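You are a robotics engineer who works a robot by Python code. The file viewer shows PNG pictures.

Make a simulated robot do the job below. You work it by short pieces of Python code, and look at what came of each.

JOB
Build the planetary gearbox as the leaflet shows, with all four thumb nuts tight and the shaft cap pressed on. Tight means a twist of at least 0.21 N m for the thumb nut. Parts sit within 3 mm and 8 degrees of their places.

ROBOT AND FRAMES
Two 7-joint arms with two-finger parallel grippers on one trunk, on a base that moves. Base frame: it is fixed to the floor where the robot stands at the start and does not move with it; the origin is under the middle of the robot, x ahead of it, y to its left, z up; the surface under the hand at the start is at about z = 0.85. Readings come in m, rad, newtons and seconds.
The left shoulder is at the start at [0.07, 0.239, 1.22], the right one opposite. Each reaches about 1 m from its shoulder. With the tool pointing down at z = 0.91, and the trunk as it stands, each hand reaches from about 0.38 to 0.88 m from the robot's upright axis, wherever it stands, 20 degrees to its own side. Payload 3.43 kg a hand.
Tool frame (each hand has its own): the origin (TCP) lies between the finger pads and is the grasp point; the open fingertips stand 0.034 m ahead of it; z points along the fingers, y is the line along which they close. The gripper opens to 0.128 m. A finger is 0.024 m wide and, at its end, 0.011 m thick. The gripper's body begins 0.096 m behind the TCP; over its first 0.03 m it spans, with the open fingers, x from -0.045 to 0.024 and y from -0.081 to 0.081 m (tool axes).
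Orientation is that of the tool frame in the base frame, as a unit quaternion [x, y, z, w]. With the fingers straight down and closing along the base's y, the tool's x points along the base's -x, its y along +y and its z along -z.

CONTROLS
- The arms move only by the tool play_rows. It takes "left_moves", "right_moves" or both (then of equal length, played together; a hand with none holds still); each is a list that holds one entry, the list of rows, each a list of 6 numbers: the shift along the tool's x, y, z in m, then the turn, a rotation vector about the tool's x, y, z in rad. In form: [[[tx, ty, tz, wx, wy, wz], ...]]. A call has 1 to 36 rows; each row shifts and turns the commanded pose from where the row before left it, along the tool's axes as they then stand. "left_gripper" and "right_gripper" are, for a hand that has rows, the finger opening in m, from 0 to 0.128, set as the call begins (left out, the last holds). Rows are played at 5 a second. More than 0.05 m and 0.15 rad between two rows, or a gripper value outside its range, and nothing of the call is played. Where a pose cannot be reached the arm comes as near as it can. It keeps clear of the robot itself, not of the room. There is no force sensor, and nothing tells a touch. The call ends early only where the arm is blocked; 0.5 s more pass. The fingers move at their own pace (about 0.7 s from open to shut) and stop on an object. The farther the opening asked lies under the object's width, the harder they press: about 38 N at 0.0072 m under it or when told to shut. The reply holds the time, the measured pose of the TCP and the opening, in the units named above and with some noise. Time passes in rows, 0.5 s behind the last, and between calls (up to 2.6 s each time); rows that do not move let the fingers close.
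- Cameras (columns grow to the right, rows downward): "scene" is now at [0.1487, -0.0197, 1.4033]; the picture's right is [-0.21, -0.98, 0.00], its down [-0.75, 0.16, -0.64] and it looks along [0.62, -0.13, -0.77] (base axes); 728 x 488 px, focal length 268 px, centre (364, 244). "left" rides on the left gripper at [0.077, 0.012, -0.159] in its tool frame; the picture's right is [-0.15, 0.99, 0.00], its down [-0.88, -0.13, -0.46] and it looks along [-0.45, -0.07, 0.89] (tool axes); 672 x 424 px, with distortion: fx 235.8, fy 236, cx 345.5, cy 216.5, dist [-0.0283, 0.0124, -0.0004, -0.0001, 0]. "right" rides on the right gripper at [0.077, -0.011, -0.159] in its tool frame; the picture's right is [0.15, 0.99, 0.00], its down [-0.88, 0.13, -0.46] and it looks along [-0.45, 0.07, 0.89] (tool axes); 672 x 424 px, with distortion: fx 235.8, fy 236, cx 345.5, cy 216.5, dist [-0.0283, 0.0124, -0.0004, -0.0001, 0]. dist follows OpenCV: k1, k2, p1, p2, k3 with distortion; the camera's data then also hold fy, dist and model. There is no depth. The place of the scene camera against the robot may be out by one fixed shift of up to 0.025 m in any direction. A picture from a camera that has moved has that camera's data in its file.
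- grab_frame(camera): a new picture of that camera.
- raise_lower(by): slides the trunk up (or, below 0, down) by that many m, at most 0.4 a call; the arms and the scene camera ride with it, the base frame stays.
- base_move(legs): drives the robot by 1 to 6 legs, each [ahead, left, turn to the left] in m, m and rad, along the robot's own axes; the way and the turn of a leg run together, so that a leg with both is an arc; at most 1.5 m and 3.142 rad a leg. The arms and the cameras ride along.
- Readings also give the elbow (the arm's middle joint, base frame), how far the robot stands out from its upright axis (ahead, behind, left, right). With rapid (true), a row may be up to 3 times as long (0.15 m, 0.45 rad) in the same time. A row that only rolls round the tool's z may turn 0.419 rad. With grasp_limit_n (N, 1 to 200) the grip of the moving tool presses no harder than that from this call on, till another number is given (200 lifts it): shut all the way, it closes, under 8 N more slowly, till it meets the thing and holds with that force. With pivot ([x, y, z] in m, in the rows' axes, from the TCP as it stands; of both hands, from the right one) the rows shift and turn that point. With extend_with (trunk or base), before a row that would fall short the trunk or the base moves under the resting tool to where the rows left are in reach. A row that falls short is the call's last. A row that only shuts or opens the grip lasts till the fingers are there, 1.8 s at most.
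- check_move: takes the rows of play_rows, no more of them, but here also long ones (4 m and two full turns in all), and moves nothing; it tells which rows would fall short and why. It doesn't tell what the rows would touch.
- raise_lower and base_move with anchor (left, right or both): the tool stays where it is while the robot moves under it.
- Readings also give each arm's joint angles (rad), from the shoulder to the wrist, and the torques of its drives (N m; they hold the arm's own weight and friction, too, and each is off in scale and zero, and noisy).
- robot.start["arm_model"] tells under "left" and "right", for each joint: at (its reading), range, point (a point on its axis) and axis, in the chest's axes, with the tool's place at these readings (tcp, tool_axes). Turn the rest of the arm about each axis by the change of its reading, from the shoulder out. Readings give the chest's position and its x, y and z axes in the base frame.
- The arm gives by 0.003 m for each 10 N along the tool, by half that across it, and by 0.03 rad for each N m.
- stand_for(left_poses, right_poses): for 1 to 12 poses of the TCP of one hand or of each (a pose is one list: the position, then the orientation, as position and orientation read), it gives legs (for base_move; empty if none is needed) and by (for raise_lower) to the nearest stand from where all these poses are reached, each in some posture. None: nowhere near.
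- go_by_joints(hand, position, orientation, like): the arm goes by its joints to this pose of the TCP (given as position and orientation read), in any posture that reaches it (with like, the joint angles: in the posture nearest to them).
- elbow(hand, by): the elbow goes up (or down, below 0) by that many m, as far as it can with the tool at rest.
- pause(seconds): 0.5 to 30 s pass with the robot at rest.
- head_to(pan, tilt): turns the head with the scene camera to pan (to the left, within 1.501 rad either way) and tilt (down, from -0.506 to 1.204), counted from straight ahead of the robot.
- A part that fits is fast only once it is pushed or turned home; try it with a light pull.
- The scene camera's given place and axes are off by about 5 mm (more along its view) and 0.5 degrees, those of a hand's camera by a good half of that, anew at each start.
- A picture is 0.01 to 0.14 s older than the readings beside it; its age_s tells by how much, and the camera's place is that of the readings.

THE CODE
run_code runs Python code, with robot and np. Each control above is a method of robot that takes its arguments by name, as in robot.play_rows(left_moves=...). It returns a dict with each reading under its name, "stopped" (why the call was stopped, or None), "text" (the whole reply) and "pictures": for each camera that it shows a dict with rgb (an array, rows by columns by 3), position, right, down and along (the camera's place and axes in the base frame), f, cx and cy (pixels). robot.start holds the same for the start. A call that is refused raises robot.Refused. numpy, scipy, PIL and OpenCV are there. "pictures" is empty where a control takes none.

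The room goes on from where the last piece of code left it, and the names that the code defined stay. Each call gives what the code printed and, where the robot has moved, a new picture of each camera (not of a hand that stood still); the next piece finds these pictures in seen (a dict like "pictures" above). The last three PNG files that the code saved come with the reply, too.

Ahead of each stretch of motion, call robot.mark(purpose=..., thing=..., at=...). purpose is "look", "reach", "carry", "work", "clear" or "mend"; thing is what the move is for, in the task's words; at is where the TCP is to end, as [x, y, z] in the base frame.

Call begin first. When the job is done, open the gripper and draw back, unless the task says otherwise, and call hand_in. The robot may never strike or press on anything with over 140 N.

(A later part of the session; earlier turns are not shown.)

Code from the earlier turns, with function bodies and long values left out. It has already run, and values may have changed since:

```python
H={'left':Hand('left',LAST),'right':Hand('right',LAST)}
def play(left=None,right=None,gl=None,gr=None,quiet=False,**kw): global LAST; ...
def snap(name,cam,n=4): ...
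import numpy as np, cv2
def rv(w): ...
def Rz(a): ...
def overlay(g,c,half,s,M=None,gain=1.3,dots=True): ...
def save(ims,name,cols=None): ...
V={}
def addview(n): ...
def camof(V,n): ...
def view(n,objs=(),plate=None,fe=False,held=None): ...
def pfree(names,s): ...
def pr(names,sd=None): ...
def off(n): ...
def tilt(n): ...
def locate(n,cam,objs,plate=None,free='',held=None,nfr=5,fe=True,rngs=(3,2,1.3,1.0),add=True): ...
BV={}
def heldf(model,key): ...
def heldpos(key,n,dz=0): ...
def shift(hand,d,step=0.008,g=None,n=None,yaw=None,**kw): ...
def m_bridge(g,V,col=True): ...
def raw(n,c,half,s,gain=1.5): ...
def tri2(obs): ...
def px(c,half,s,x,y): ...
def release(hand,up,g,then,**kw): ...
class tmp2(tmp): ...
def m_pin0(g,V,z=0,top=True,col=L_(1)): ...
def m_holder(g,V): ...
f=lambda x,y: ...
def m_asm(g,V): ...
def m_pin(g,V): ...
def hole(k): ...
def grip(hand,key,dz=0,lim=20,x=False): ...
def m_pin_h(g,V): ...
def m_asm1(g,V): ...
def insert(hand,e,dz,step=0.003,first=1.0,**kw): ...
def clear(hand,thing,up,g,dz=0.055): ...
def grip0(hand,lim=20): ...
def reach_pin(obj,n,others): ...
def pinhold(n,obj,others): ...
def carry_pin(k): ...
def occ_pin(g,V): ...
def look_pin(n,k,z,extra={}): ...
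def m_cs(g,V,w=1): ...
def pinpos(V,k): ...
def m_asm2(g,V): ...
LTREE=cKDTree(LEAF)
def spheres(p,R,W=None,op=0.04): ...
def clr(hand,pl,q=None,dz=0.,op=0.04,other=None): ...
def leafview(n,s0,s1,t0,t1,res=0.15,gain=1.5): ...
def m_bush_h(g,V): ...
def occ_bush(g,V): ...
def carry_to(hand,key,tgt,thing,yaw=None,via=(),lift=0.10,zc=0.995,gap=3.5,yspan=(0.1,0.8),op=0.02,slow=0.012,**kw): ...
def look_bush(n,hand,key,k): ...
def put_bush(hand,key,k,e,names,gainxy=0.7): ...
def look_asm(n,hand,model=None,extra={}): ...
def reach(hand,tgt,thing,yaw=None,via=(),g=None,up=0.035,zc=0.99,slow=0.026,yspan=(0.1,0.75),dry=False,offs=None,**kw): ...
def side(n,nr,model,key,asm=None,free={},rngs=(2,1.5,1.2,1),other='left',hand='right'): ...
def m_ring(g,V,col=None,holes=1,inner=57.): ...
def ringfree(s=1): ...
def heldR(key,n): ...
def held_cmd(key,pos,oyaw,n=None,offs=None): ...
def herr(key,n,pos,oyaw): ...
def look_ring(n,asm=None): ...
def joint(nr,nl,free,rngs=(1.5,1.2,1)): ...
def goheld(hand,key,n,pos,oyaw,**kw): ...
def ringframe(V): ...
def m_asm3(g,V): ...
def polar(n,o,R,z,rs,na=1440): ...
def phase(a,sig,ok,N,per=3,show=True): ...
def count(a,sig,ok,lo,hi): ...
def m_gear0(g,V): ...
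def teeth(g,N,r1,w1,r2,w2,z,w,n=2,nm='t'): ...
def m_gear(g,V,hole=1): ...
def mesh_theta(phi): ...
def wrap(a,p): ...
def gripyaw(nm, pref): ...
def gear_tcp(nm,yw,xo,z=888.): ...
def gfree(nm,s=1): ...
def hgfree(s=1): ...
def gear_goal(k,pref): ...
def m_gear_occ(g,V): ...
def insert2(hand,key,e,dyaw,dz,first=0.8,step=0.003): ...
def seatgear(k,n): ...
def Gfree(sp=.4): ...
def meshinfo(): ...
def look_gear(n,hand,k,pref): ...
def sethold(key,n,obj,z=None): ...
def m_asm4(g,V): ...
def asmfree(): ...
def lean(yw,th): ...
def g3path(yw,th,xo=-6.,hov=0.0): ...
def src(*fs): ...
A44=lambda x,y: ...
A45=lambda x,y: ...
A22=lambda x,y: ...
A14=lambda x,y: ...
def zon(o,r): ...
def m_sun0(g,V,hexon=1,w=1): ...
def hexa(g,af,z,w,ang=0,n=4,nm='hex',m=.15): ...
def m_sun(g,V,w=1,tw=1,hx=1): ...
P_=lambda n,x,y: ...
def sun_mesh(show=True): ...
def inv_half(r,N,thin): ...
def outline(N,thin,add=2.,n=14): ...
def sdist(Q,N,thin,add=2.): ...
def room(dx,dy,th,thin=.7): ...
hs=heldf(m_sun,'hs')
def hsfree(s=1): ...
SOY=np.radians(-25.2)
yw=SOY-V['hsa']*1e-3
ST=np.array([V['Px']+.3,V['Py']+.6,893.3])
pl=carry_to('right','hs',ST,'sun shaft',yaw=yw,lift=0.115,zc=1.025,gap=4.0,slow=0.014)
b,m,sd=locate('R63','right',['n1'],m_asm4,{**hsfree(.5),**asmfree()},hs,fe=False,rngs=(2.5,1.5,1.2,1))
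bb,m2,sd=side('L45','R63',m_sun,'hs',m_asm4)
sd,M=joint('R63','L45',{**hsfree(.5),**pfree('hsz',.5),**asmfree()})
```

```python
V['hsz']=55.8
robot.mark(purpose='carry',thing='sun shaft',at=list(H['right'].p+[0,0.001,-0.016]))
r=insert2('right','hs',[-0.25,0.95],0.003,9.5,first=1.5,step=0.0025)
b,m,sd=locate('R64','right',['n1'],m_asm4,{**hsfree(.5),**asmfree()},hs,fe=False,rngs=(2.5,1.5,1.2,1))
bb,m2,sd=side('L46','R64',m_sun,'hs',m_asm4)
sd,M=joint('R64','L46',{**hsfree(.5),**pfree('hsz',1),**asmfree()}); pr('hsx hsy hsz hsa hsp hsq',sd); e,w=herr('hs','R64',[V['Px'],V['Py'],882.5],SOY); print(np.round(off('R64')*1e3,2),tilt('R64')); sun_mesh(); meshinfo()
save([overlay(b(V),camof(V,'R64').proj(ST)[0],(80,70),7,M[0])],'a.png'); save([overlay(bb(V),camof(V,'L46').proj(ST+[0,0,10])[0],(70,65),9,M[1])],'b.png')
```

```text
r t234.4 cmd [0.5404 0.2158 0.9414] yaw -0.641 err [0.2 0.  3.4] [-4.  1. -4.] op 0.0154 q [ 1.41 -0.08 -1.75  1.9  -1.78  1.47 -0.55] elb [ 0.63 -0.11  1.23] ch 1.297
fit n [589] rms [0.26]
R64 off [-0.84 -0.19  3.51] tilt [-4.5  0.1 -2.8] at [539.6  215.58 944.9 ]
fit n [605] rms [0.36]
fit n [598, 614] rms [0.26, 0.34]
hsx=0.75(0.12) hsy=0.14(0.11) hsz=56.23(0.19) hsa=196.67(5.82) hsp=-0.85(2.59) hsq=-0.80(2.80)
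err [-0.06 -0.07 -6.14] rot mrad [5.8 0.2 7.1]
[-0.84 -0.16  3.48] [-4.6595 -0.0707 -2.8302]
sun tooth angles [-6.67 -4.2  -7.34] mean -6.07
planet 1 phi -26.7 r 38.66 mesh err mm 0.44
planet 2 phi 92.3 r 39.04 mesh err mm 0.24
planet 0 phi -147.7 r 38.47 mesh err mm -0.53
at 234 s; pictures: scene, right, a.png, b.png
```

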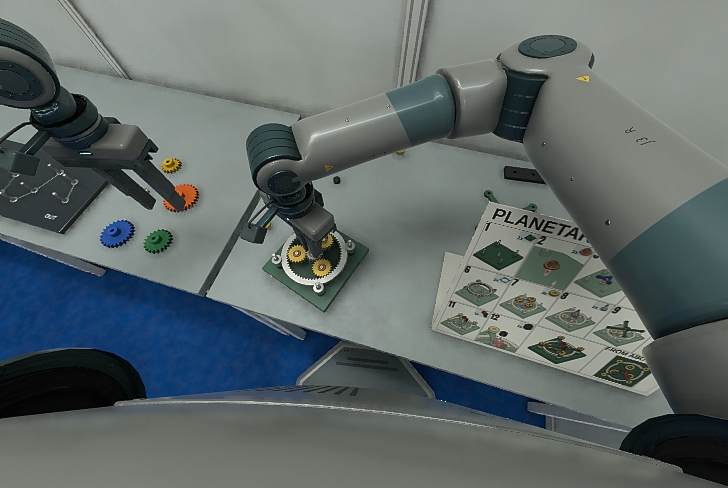

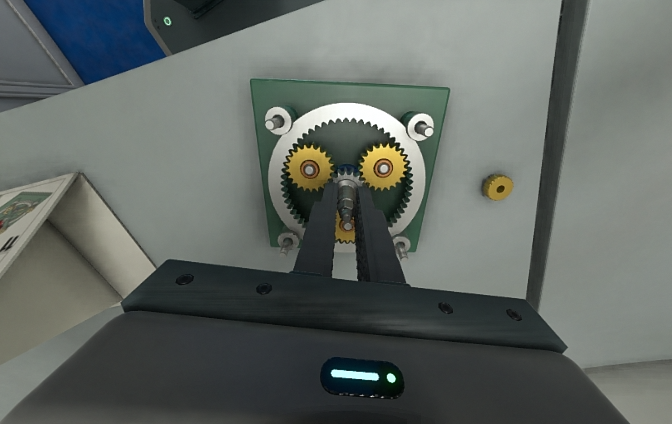

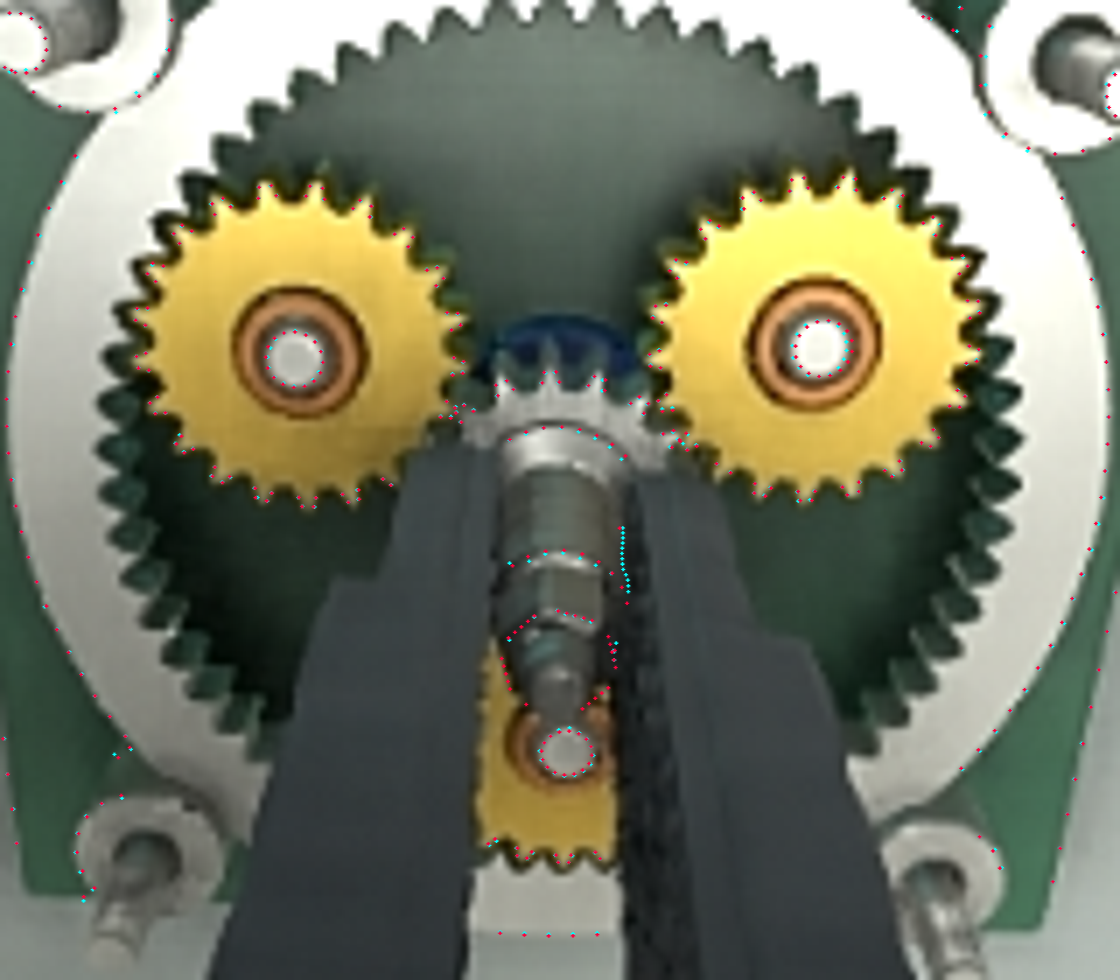

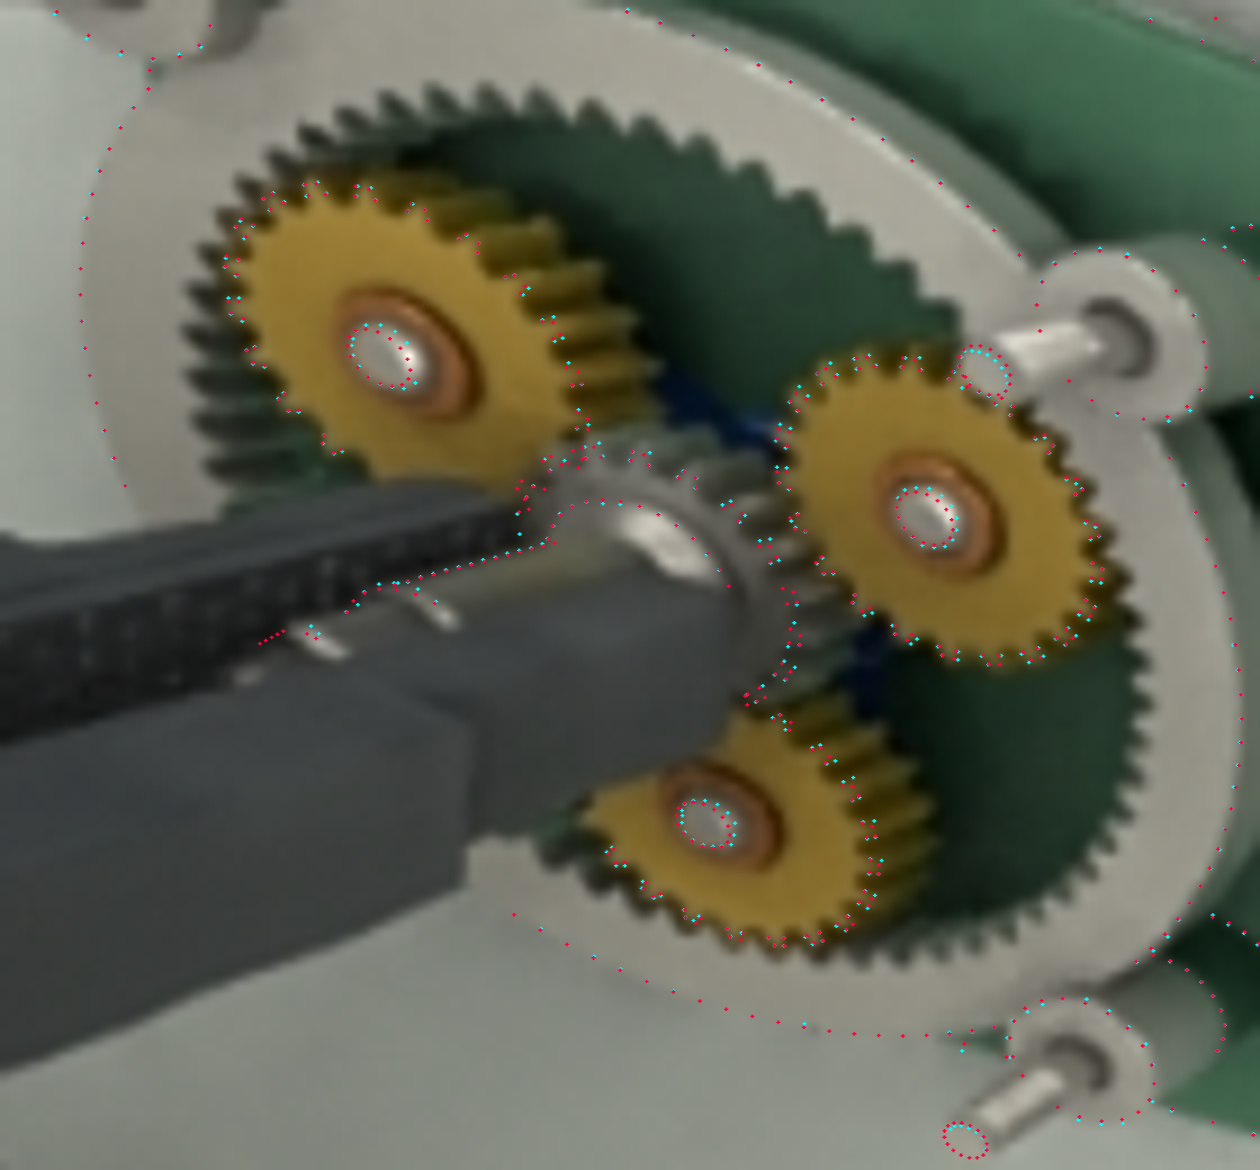

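```python
r=shift('right',[0,0,-7.5],step=0.003)
b,m,sd=locate('R65','right',['n1'],m_asm4,{**hsfree(.5),**asmfree()},hs,fe=False,rngs=(2.5,1.5,1.2,1))
bb,m2,sd=side('L47','R65',m_sun,'hs',m_asm4)
sd,M=joint('R65','L47',{**hsfree(.5),**pfree('hsz',1),**asmfree()}); pr('hsx hsy hsz hsa hsp hsq',sd); e,w=herr('hs','R65',[V['Px'],V['Py'],882.5],SOY); print(np.round(off('R65')*1e3,2),tilt('R65')); sun_mesh(); meshinfo()
save([overlay(bb(V),camof(V,'L47').proj(ST+[0,0,10])[0],(70,65),9,M[1])],'b.png')
```

```text
r t235.4 cmd [0.5404 0.2158 0.9339] yaw -0.641 err [-0.2  0.7  5.2] [-4.  1. -4.] op 0.0154 q [ 1.41 -0.08 -1.76  1.89 -1.78  1.46 -0.56] elb [ 0.63 -0.11  1.22] ch 1.297
fit n [589] rms [0.26]
R65 off [-0.3  -0.29  5.48] tilt [-4.2  1.2 -2.9] at [540.14 215.48 939.38]
fit n [613] rms [0.35]
fit n [593, 619] rms [0.26, 0.34]
hsx=0.75(0.13) hsy=0.15(0.12) hsz=56.22(0.20) hsa=198.47(5.83) hsp=-2.03(2.61) hsq=0.74(2.76)
err [-0.55  0.01 -0.65] rot mrad [ 5.6 -3.   5.4]
[-0.28 -0.26  5.48] [-4.445   1.1888 -2.9152]
sun tooth angles [-6.08 -4.76 -7.12] mean -5.99
planet 1 phi -26.8 r 38.74 mesh err mm 0.45
planet 2 phi 92.4 r 39.03 mesh err mm 0.27
planet 0 phi -147.6 r 38.46 mesh err mm -0.58
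at 235 s; pictures: scene, right, b.png
```

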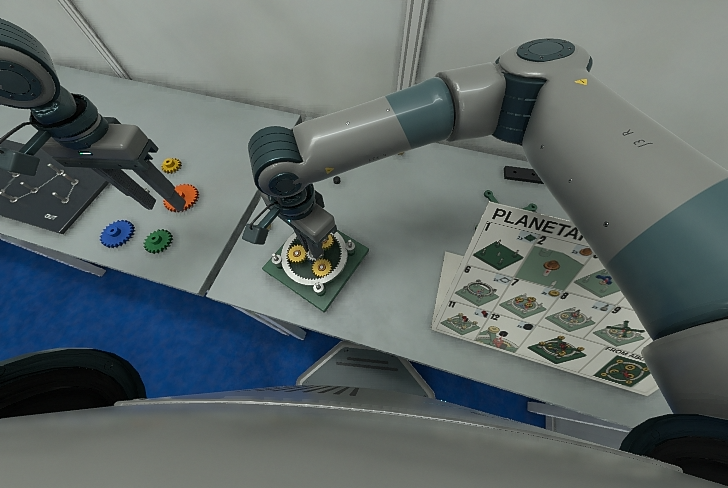

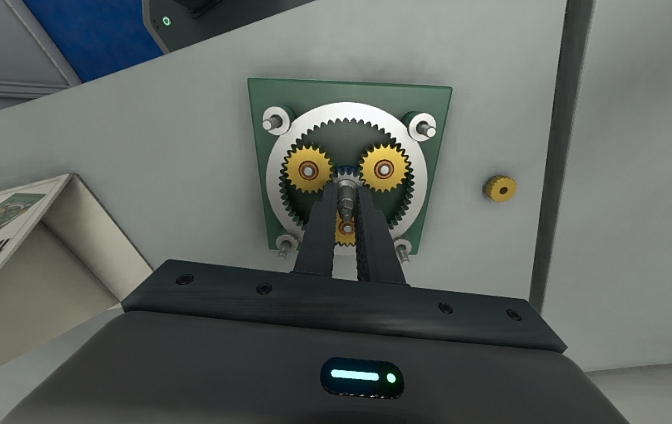

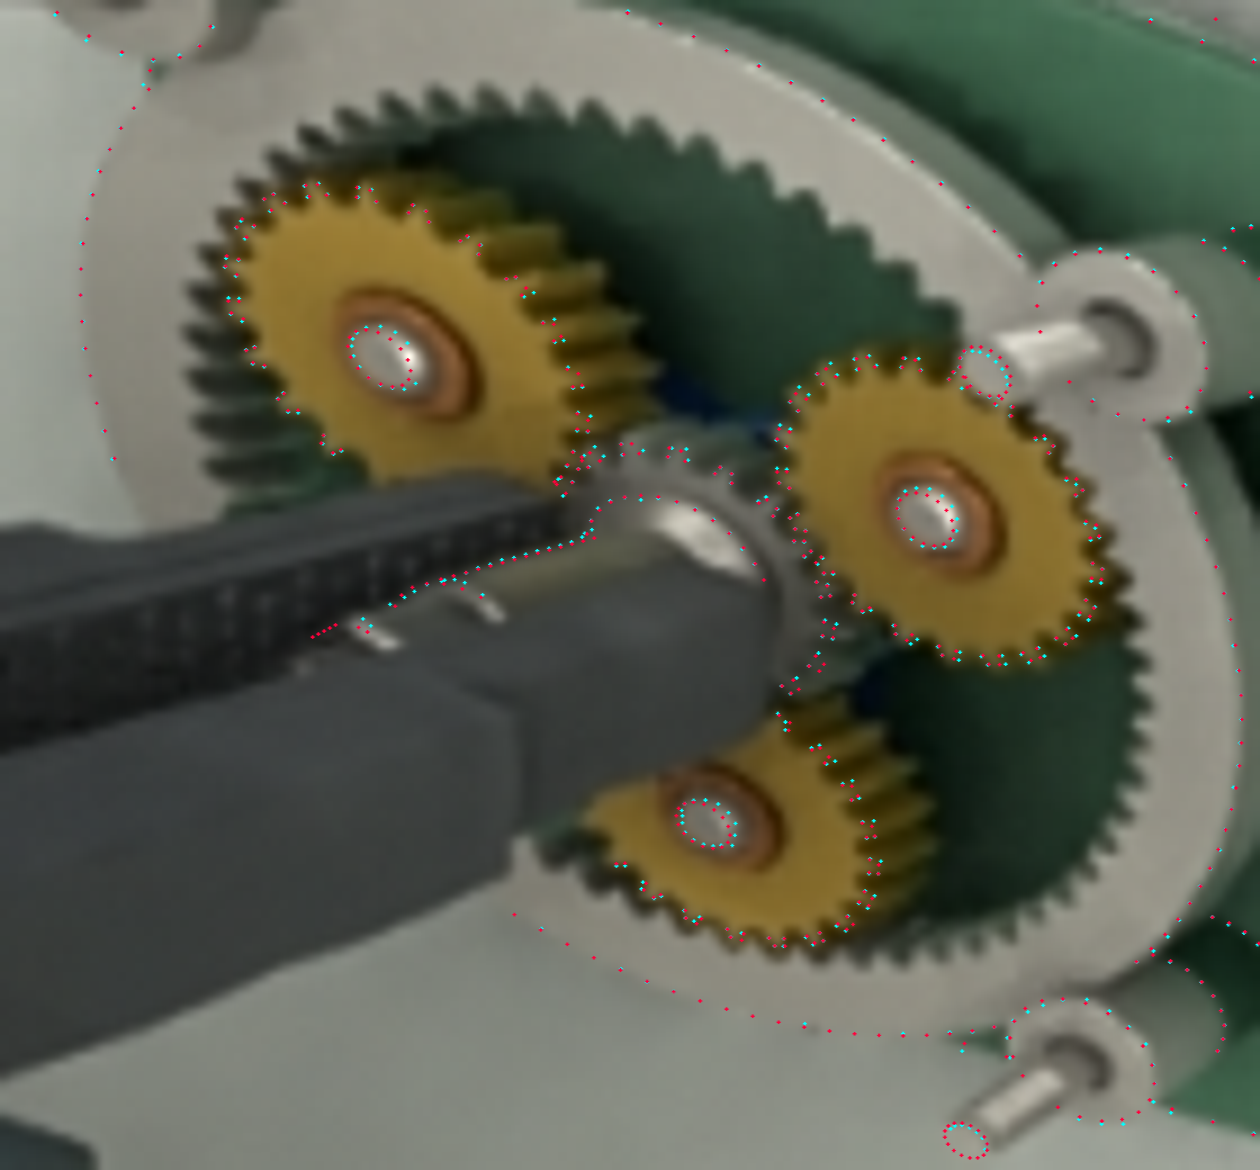

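```python
r=clear('right','sun shaft',0.002,0.054,dz=0.065)
V.update(ssx=V['Px'],ssy=V['Py'],ssz=883.2,ssp=0.,ssq=0.,ssa=SOY*1e3)
def sunframe(V): return [V['ssx'],V['ssy'],V['ssz']],rv([V['ssp']*1e-3,V['ssq']*1e-3,0])@Rz(V['ssa']*1e-3)
def m_asm5(g,V):
    m_asm4(g,V); g.frame(*sunframe(V),'ss:'); m_sun(g,V)
def ssfree(): return {'ssx':(V['Px'],.4),'ssy':(V['Py'],.4),'ssz':(V['ssz'],.6),'ssp':(0,15),'ssq':(0,15),'ssa':(V['ssa'],30)}
for n,h in (('R66','right'),('L48','left')): snap(n,h,6); addview(n); BV[n]=view(n,['n1'],m_asm5,False)
sd,M=joint('R66','L48',{**ssfree(),**asmfree()},rngs=(2.5,1.5,1.2,1)); pr(list(ssfree()),sd); sun_mesh(); meshinfo()
save([overlay(BV['R66'](V),camof(V,'R66').proj(ST)[0],(70,65),7,M[0]),overlay(BV['L48'](V),camof(V,'L48').proj(ST+[0,0,20])[0],(60,55),8,M[1])],'b.png')
LP=LTREE.data; print(LP.min(0),LP.max(0)); pr('brx bry bra')
pl=reach('right',[V['brx'],V['bry'],894],'bridge',yaw=V['bra']*1e-3-np.pi/4,via=[[0.67,0.0,1.01]],g=0.054,up=0.004,zc=1.0,dry=True)
```

```text
r t237.4 cmd [0.5404 0.2158 0.9989] yaw -0.641 err [-0.2 -1.5  2.1] [-4.  1. -4.] op 0.0539 q [ 1.49 -0.07 -1.66  1.93 -1.67  1.52 -0.54] elb [ 0.64 -0.11  1.26] ch 1.297
fit n [725, 788] rms [0.25, 0.34]
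ssx=539.22(0.10) ssy=215.65(0.13) ssz=882.62(0.15) ssp=-0.62(3.32) ssq=9.54(3.17) ssa=-454.82(3.87)
sun tooth angles [-5.83 -5.75 -7.1 ] mean -6.23
planet 1 phi -27.1 r 38.88 mesh err mm 0.40
planet 2 phi 92.4 r 38.98 mesh err mm 0.24
planet 0 phi -147.5 r 38.47 mesh err mm -0.51
[ 0.2877 -0.4925  0.852 ] [ 0.5359 -0.0451  1.1124]
brx=680.69 bry=-258.54 bra=443.46
right rows 20 {'leaf': (0.056, 'cam', 9), 'wall': (0.165, 'wrist', 19), 'rwall': (0.207, 'arm2', 13), 'other': (0.134, 'body', 0)} q [ 1.38  0.95 -1.78  1.86 -1.79  1.26 -1.89] margin [1.42 0.39 0.79 0.5  1.07 0.49 1.11]
at 237 s; pictures: scene, right, b.png
```

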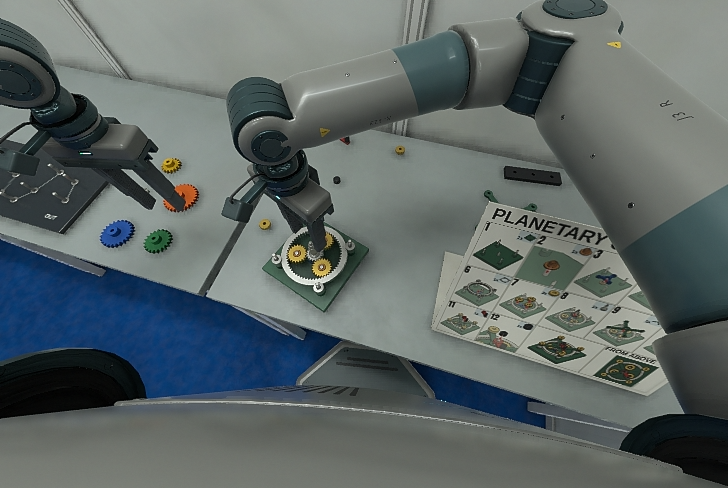

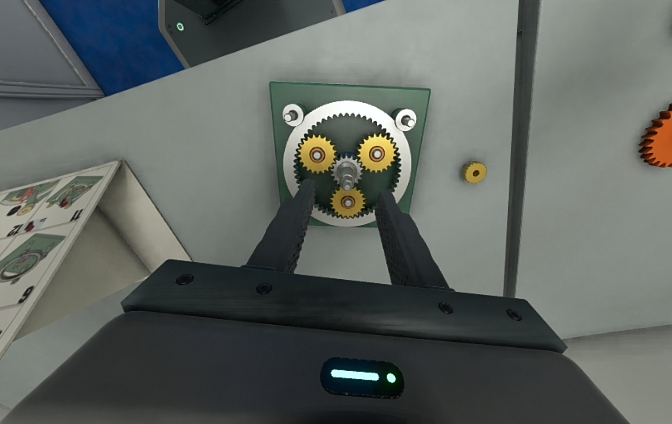

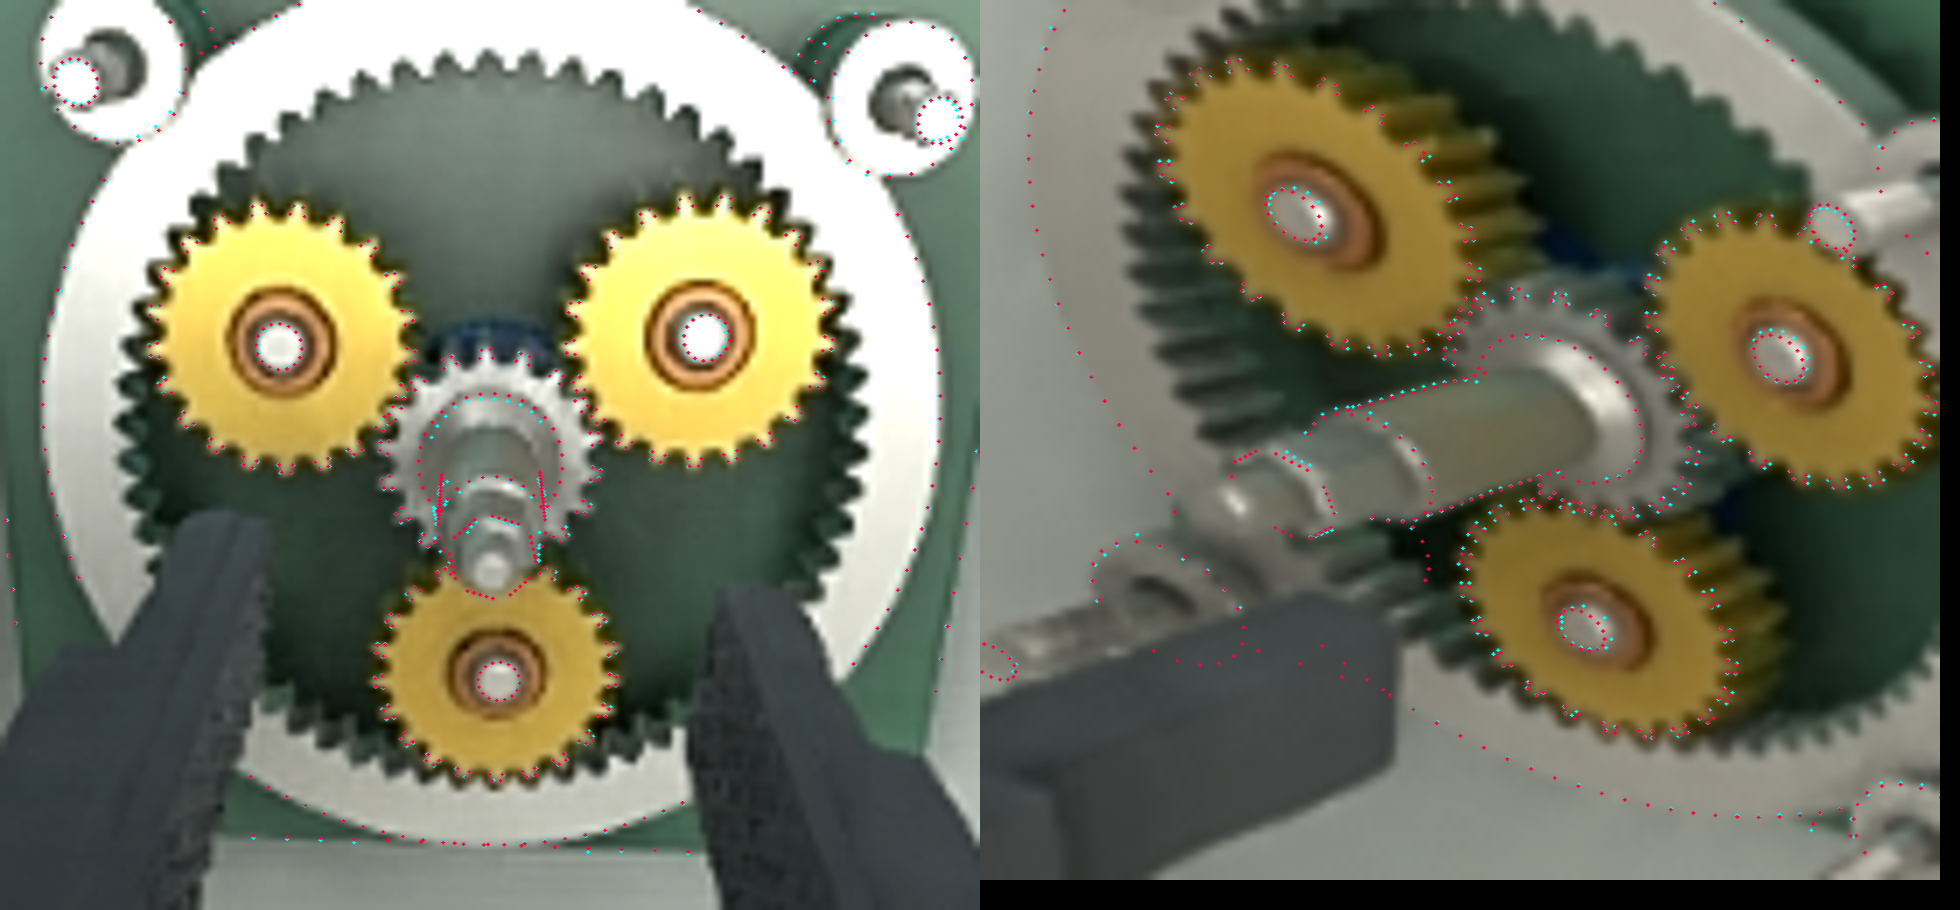

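```python
print('stand foot',camof(V,'R66').onz([191,260],850))
r=reach('right',[V['brx'],V['bry'],895],'bridge',yaw=V['bra']*1e-3-np.pi/4,via=[[0.68,0.0,1.01]],g=0.054,up=0.004,zc=1.0,offs=np.array([-.5,0,2.5]))
b,m,sd=locate('R67','right',['br'],None,{},None)
sethold('hb','R67','br')
save([overlay(b(V),camof(V,'R67').proj([V['brx'],V['bry'],860])[0],(130,110),5,m)],'a.png')
```

```text
stand foot [559.7008 -88.2882 850.    ]
right rows 20 {'leaf': (0.06, 'cam', 10), 'wall': (0.165, 'wrist', 19), 'rwall': (0.208, 'arm2', 13), 'other': (0.134, 'body', 0)} q [ 1.38  0.95 -1.77  1.86 -1.79  1.26 -1.89] margin [1.42 0.39 0.79 0.52 1.07 0.49 1.11]
r t242.0 cmd [ 0.6812 -0.2585  0.8925] yaw -0.342 err [-1.2 -1.   1.2] [ 2.  2. -6.] op 0.0539 q [ 1.39  0.95 -1.78  1.88 -1.79  1.26 -1.87] elb [ 0.46 -0.5   1.24] ch 1.298
fit n [201] rms [0.46]
R67 off [-1.53 -1.14  1.66] tilt [ 1.9  1.8 -5.4] at [ 679.66 -259.68  894.16]
hb [-0.682   1.3688 44.2931] tilt in hand [-1.2 -2.3]
at 242 s; pictures: scene, right, a.png
```

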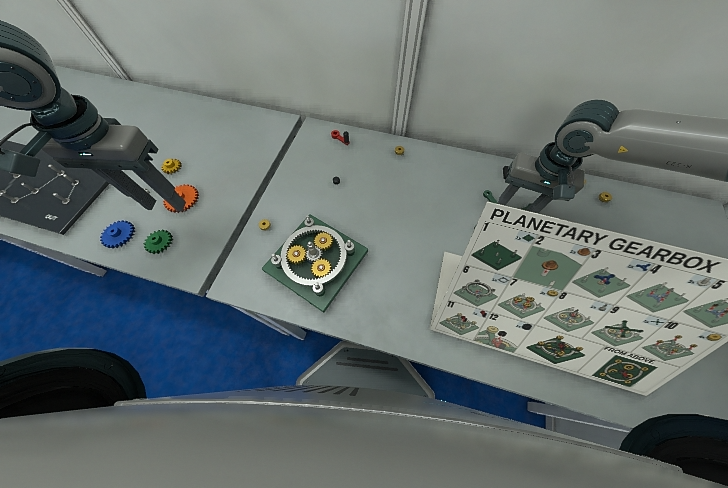

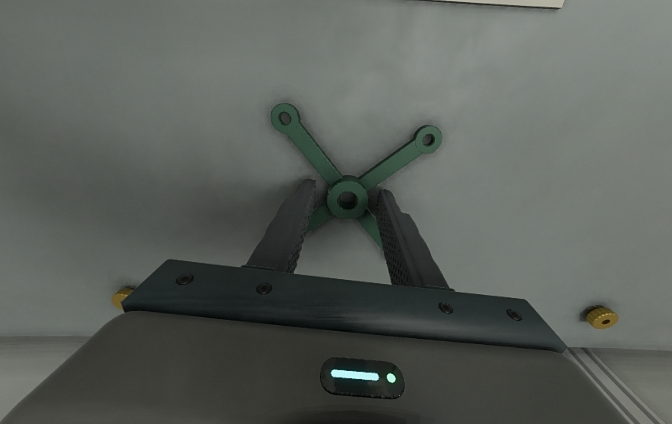

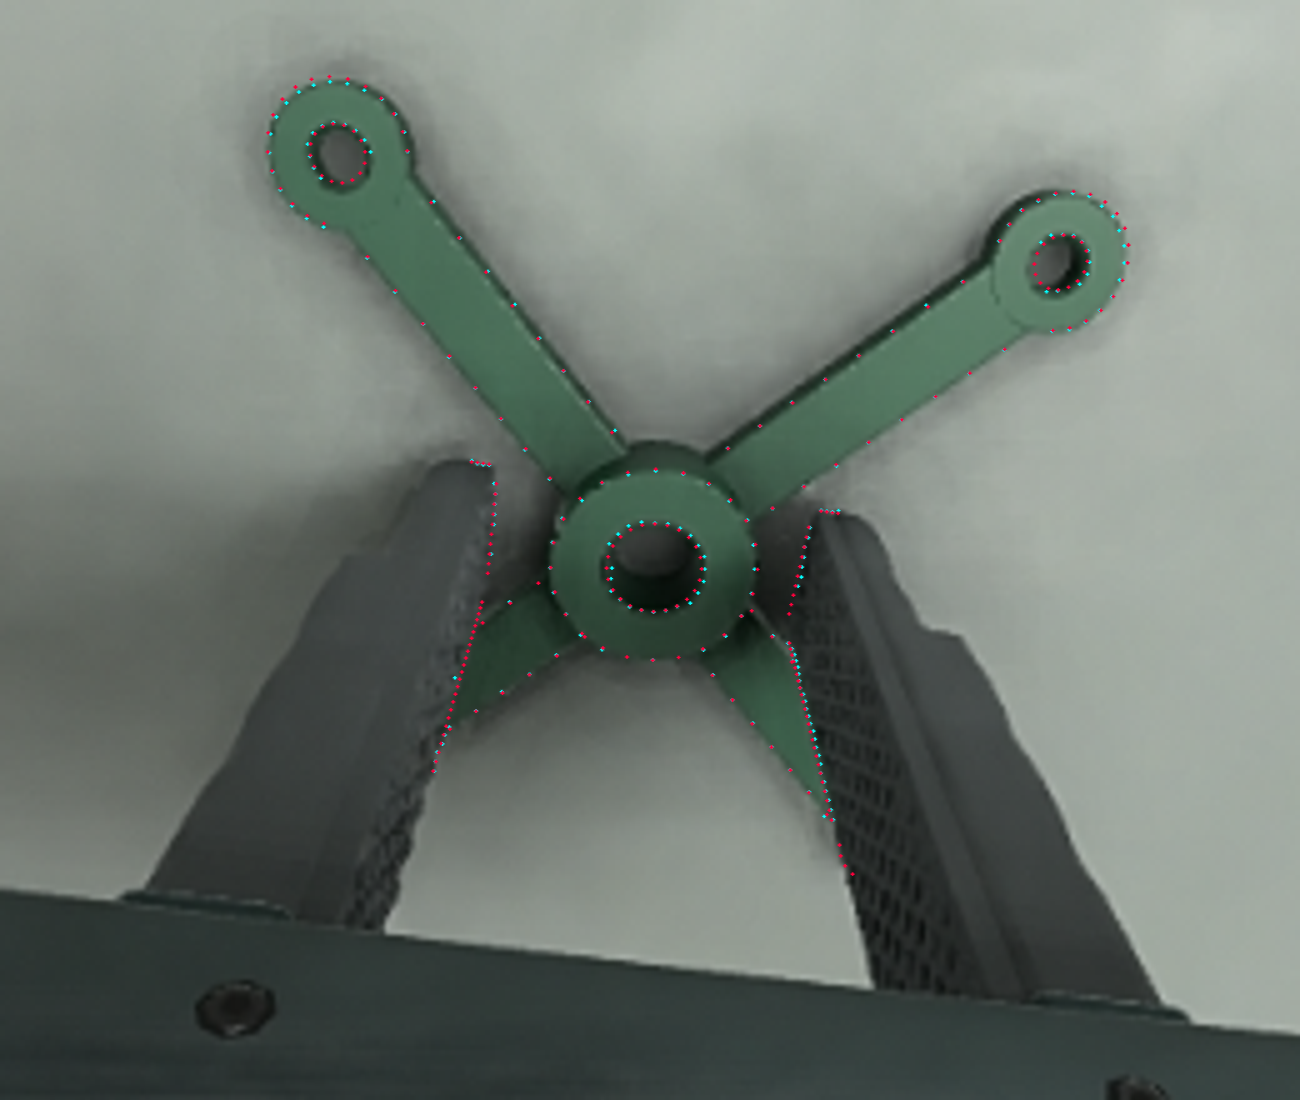

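```python
V['hby']=0.7
grip('right','hb',dz=-0.6,lim=25)
hb=heldf(m_bridge,'hb')
def hbfree(s=1): return {**pfree('hbx',s),'hby':(0,.3),'hba':(V['hba'],20*s),'hbq':(V['hbq'],10*s),'hbp':(V['hbp'],5*s),'hbz':(V['hbz'],.6*s)}
b,m,sd=locate('R68','right',[],None,hbfree(),hb,fe=False); pr('hbx hby hbz hba hbp hbq',sd); print(heldpos('hb','R68'))
save([overlay(b(V),camof(V,'R68').proj([V['brx'],V['bry'],860])[0],(130,110),5,m)],'a.png')
```

```text
r t243.8 cmd [ 0.6814 -0.2579  0.8919] yaw -0.342 err [-1.7 -1.8  3.2] [ 3.  4. -6.] op 0.0355 q [ 1.39  0.95 -1.78  1.88 -1.79  1.26 -1.87] elb [ 0.46 -0.49  1.24] ch 1.298
fit n [135] rms [0.43]
R68 off [-1.62 -0.96  2.82] tilt [ 2.4  4.2 -5.5] at [ 679.8  -258.84  894.72]
hbx=-0.71(0.08) hby=-0.09(0.08) hbz=43.81(0.29) hba=789.77(1.35) hbp=2.37(3.89) hbq=-15.60(5.60)
[ 680.2529 -259.0677  850.9054]
at 244 s; pictures: scene, right, a.png
```

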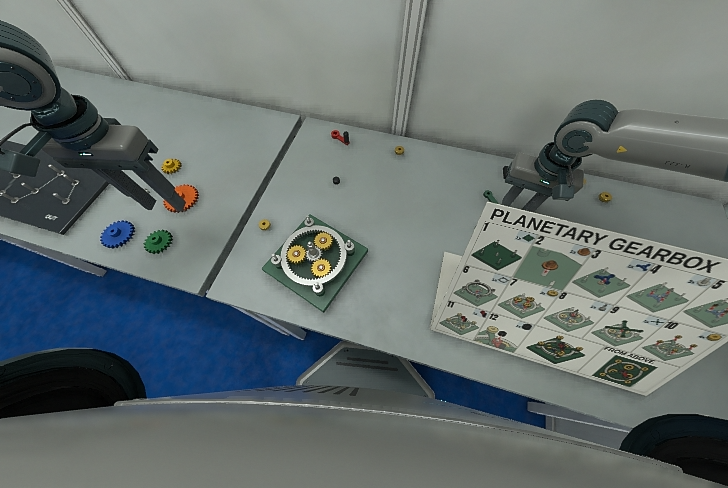

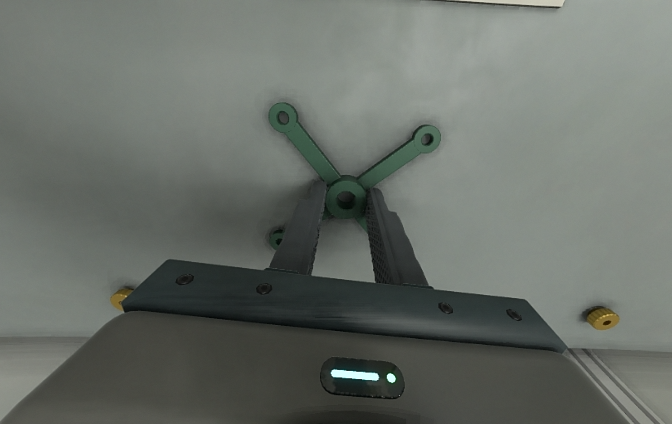

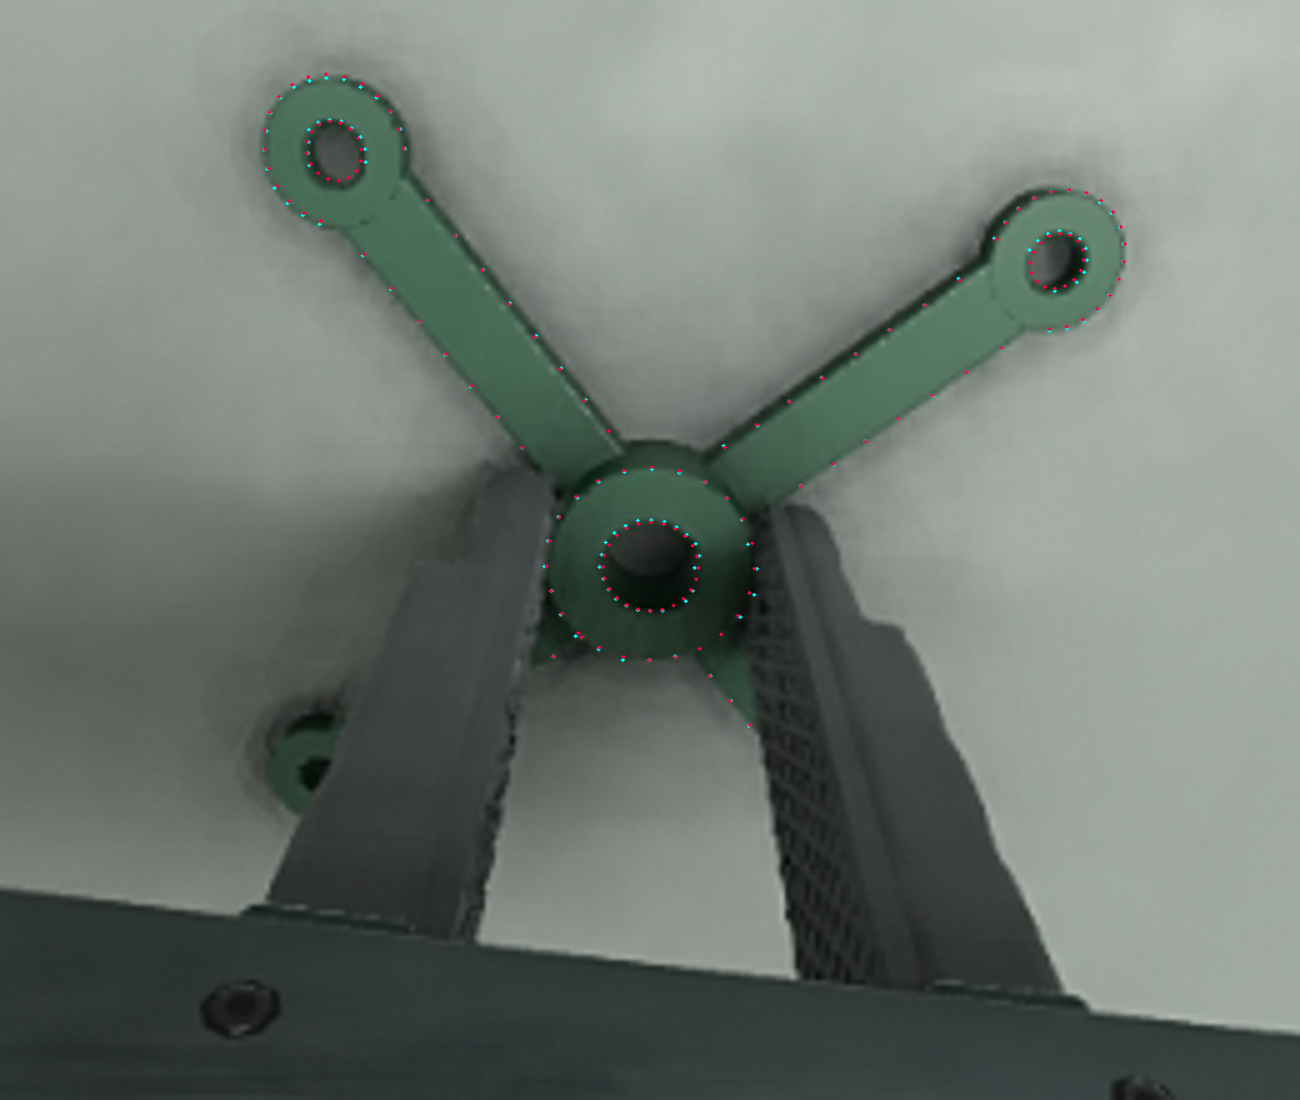

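```python
V['hbq']=-4.; V['hbp']=0.; V['hbz']=43.7
BOY=V['Pa']*1e-3-np.pi/4; yw=BOY-V['hba']*1e-3; BT=np.array([V['Px'],V['Py'],898.2])
pl=carry_to('right','hb',[V['Px']+.2,V['Py']+.5,947.],'bridge',yaw=yw,via=[[0.69,0.02,1.03]],lift=0.125,zc=1.03,gap=4.0,op=0.036,slow=0.01)
r=play(right=pl)
b,m,sd=locate('R69','right',['n1'],m_asm5,hbfree(.6),hb,fe=False,rngs=(2.5,1.5,1.2,1)); pr('hbx hby hbz hba hbp hbq',sd)
e,w=herr('hb','R69',BT,BOY)
bb,m2,sd=side('L49','R69',m_bridge,'hb',m_asm5)
sd,M=joint('R69','L49',hbfree(1.2)); pr('hbx hby hbz hba hbp hbq',sd); e,w=herr('hb','R69',BT,BOY); print(np.round(off('R69')*1e3,2),tilt('R69'))
save([overlay(b(V),camof(V,'R69').proj(BT+[0,0,30])[0],(130,110),5,M[0])],'a.png'); save([overlay(bb(V),camof(V,'L49').proj(BT+[0,0,30])[0],(110,100),6,M[1])],'b.png')
```

```text
right rows 21 {'leaf': (0.061, 'cam', 2), 'wall': (0.165, 'wrist', 2), 'rwall': (0.206, 'arm2', 3), 'other': (0.126, 'body', 17)} q [ 1.51 -0.08 -1.71  1.91 -1.68  1.47 -0.65] margin [1.39 0.32 0.8  0.53 1.1  0.5  1.12]
r t248.4 cmd [0.5394 0.2158 0.9927] yaw -0.542 err [1.4 0.2 3.3] [-1.  2. -0.] op 0.0355 q [ 1.52 -0.08 -1.7   1.93 -1.66  1.47 -0.64] elb [ 0.63 -0.11  1.27] ch 1.294
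fit n [526] rms [0.32]
R69 off [ 0.2  -0.24  3.71] tilt [-3.2  2.7 -0.2] at [539.56 215.54 996.41]
hbx=-0.60(0.08) hby=-0.02(0.09) hbz=43.71(0.23) hba=786.74(1.34) hbp=-0.81(2.76) hbq=-10.35(4.32)
err [ -0.92   0.76 -54.5 ] rot mrad [9.2 5.7 3.2]
fit n [739] rms [0.39]
fit n [524, 745] rms [0.32, 0.33]
hbx=-0.66(0.07) hby=0.23(0.08) hbz=44.56(0.15) hba=789.40(1.06) hbp=3.47(2.16) hbq=-2.43(1.88)
err [ -1.16   0.62 -53.55] rot mrad [0.9 0.5 0.5]
[ 0.29 -0.31  3.61] [-2.6188  3.3481 -0.1485]
at 248 s; pictures: scene, right, a.png, b.png
```

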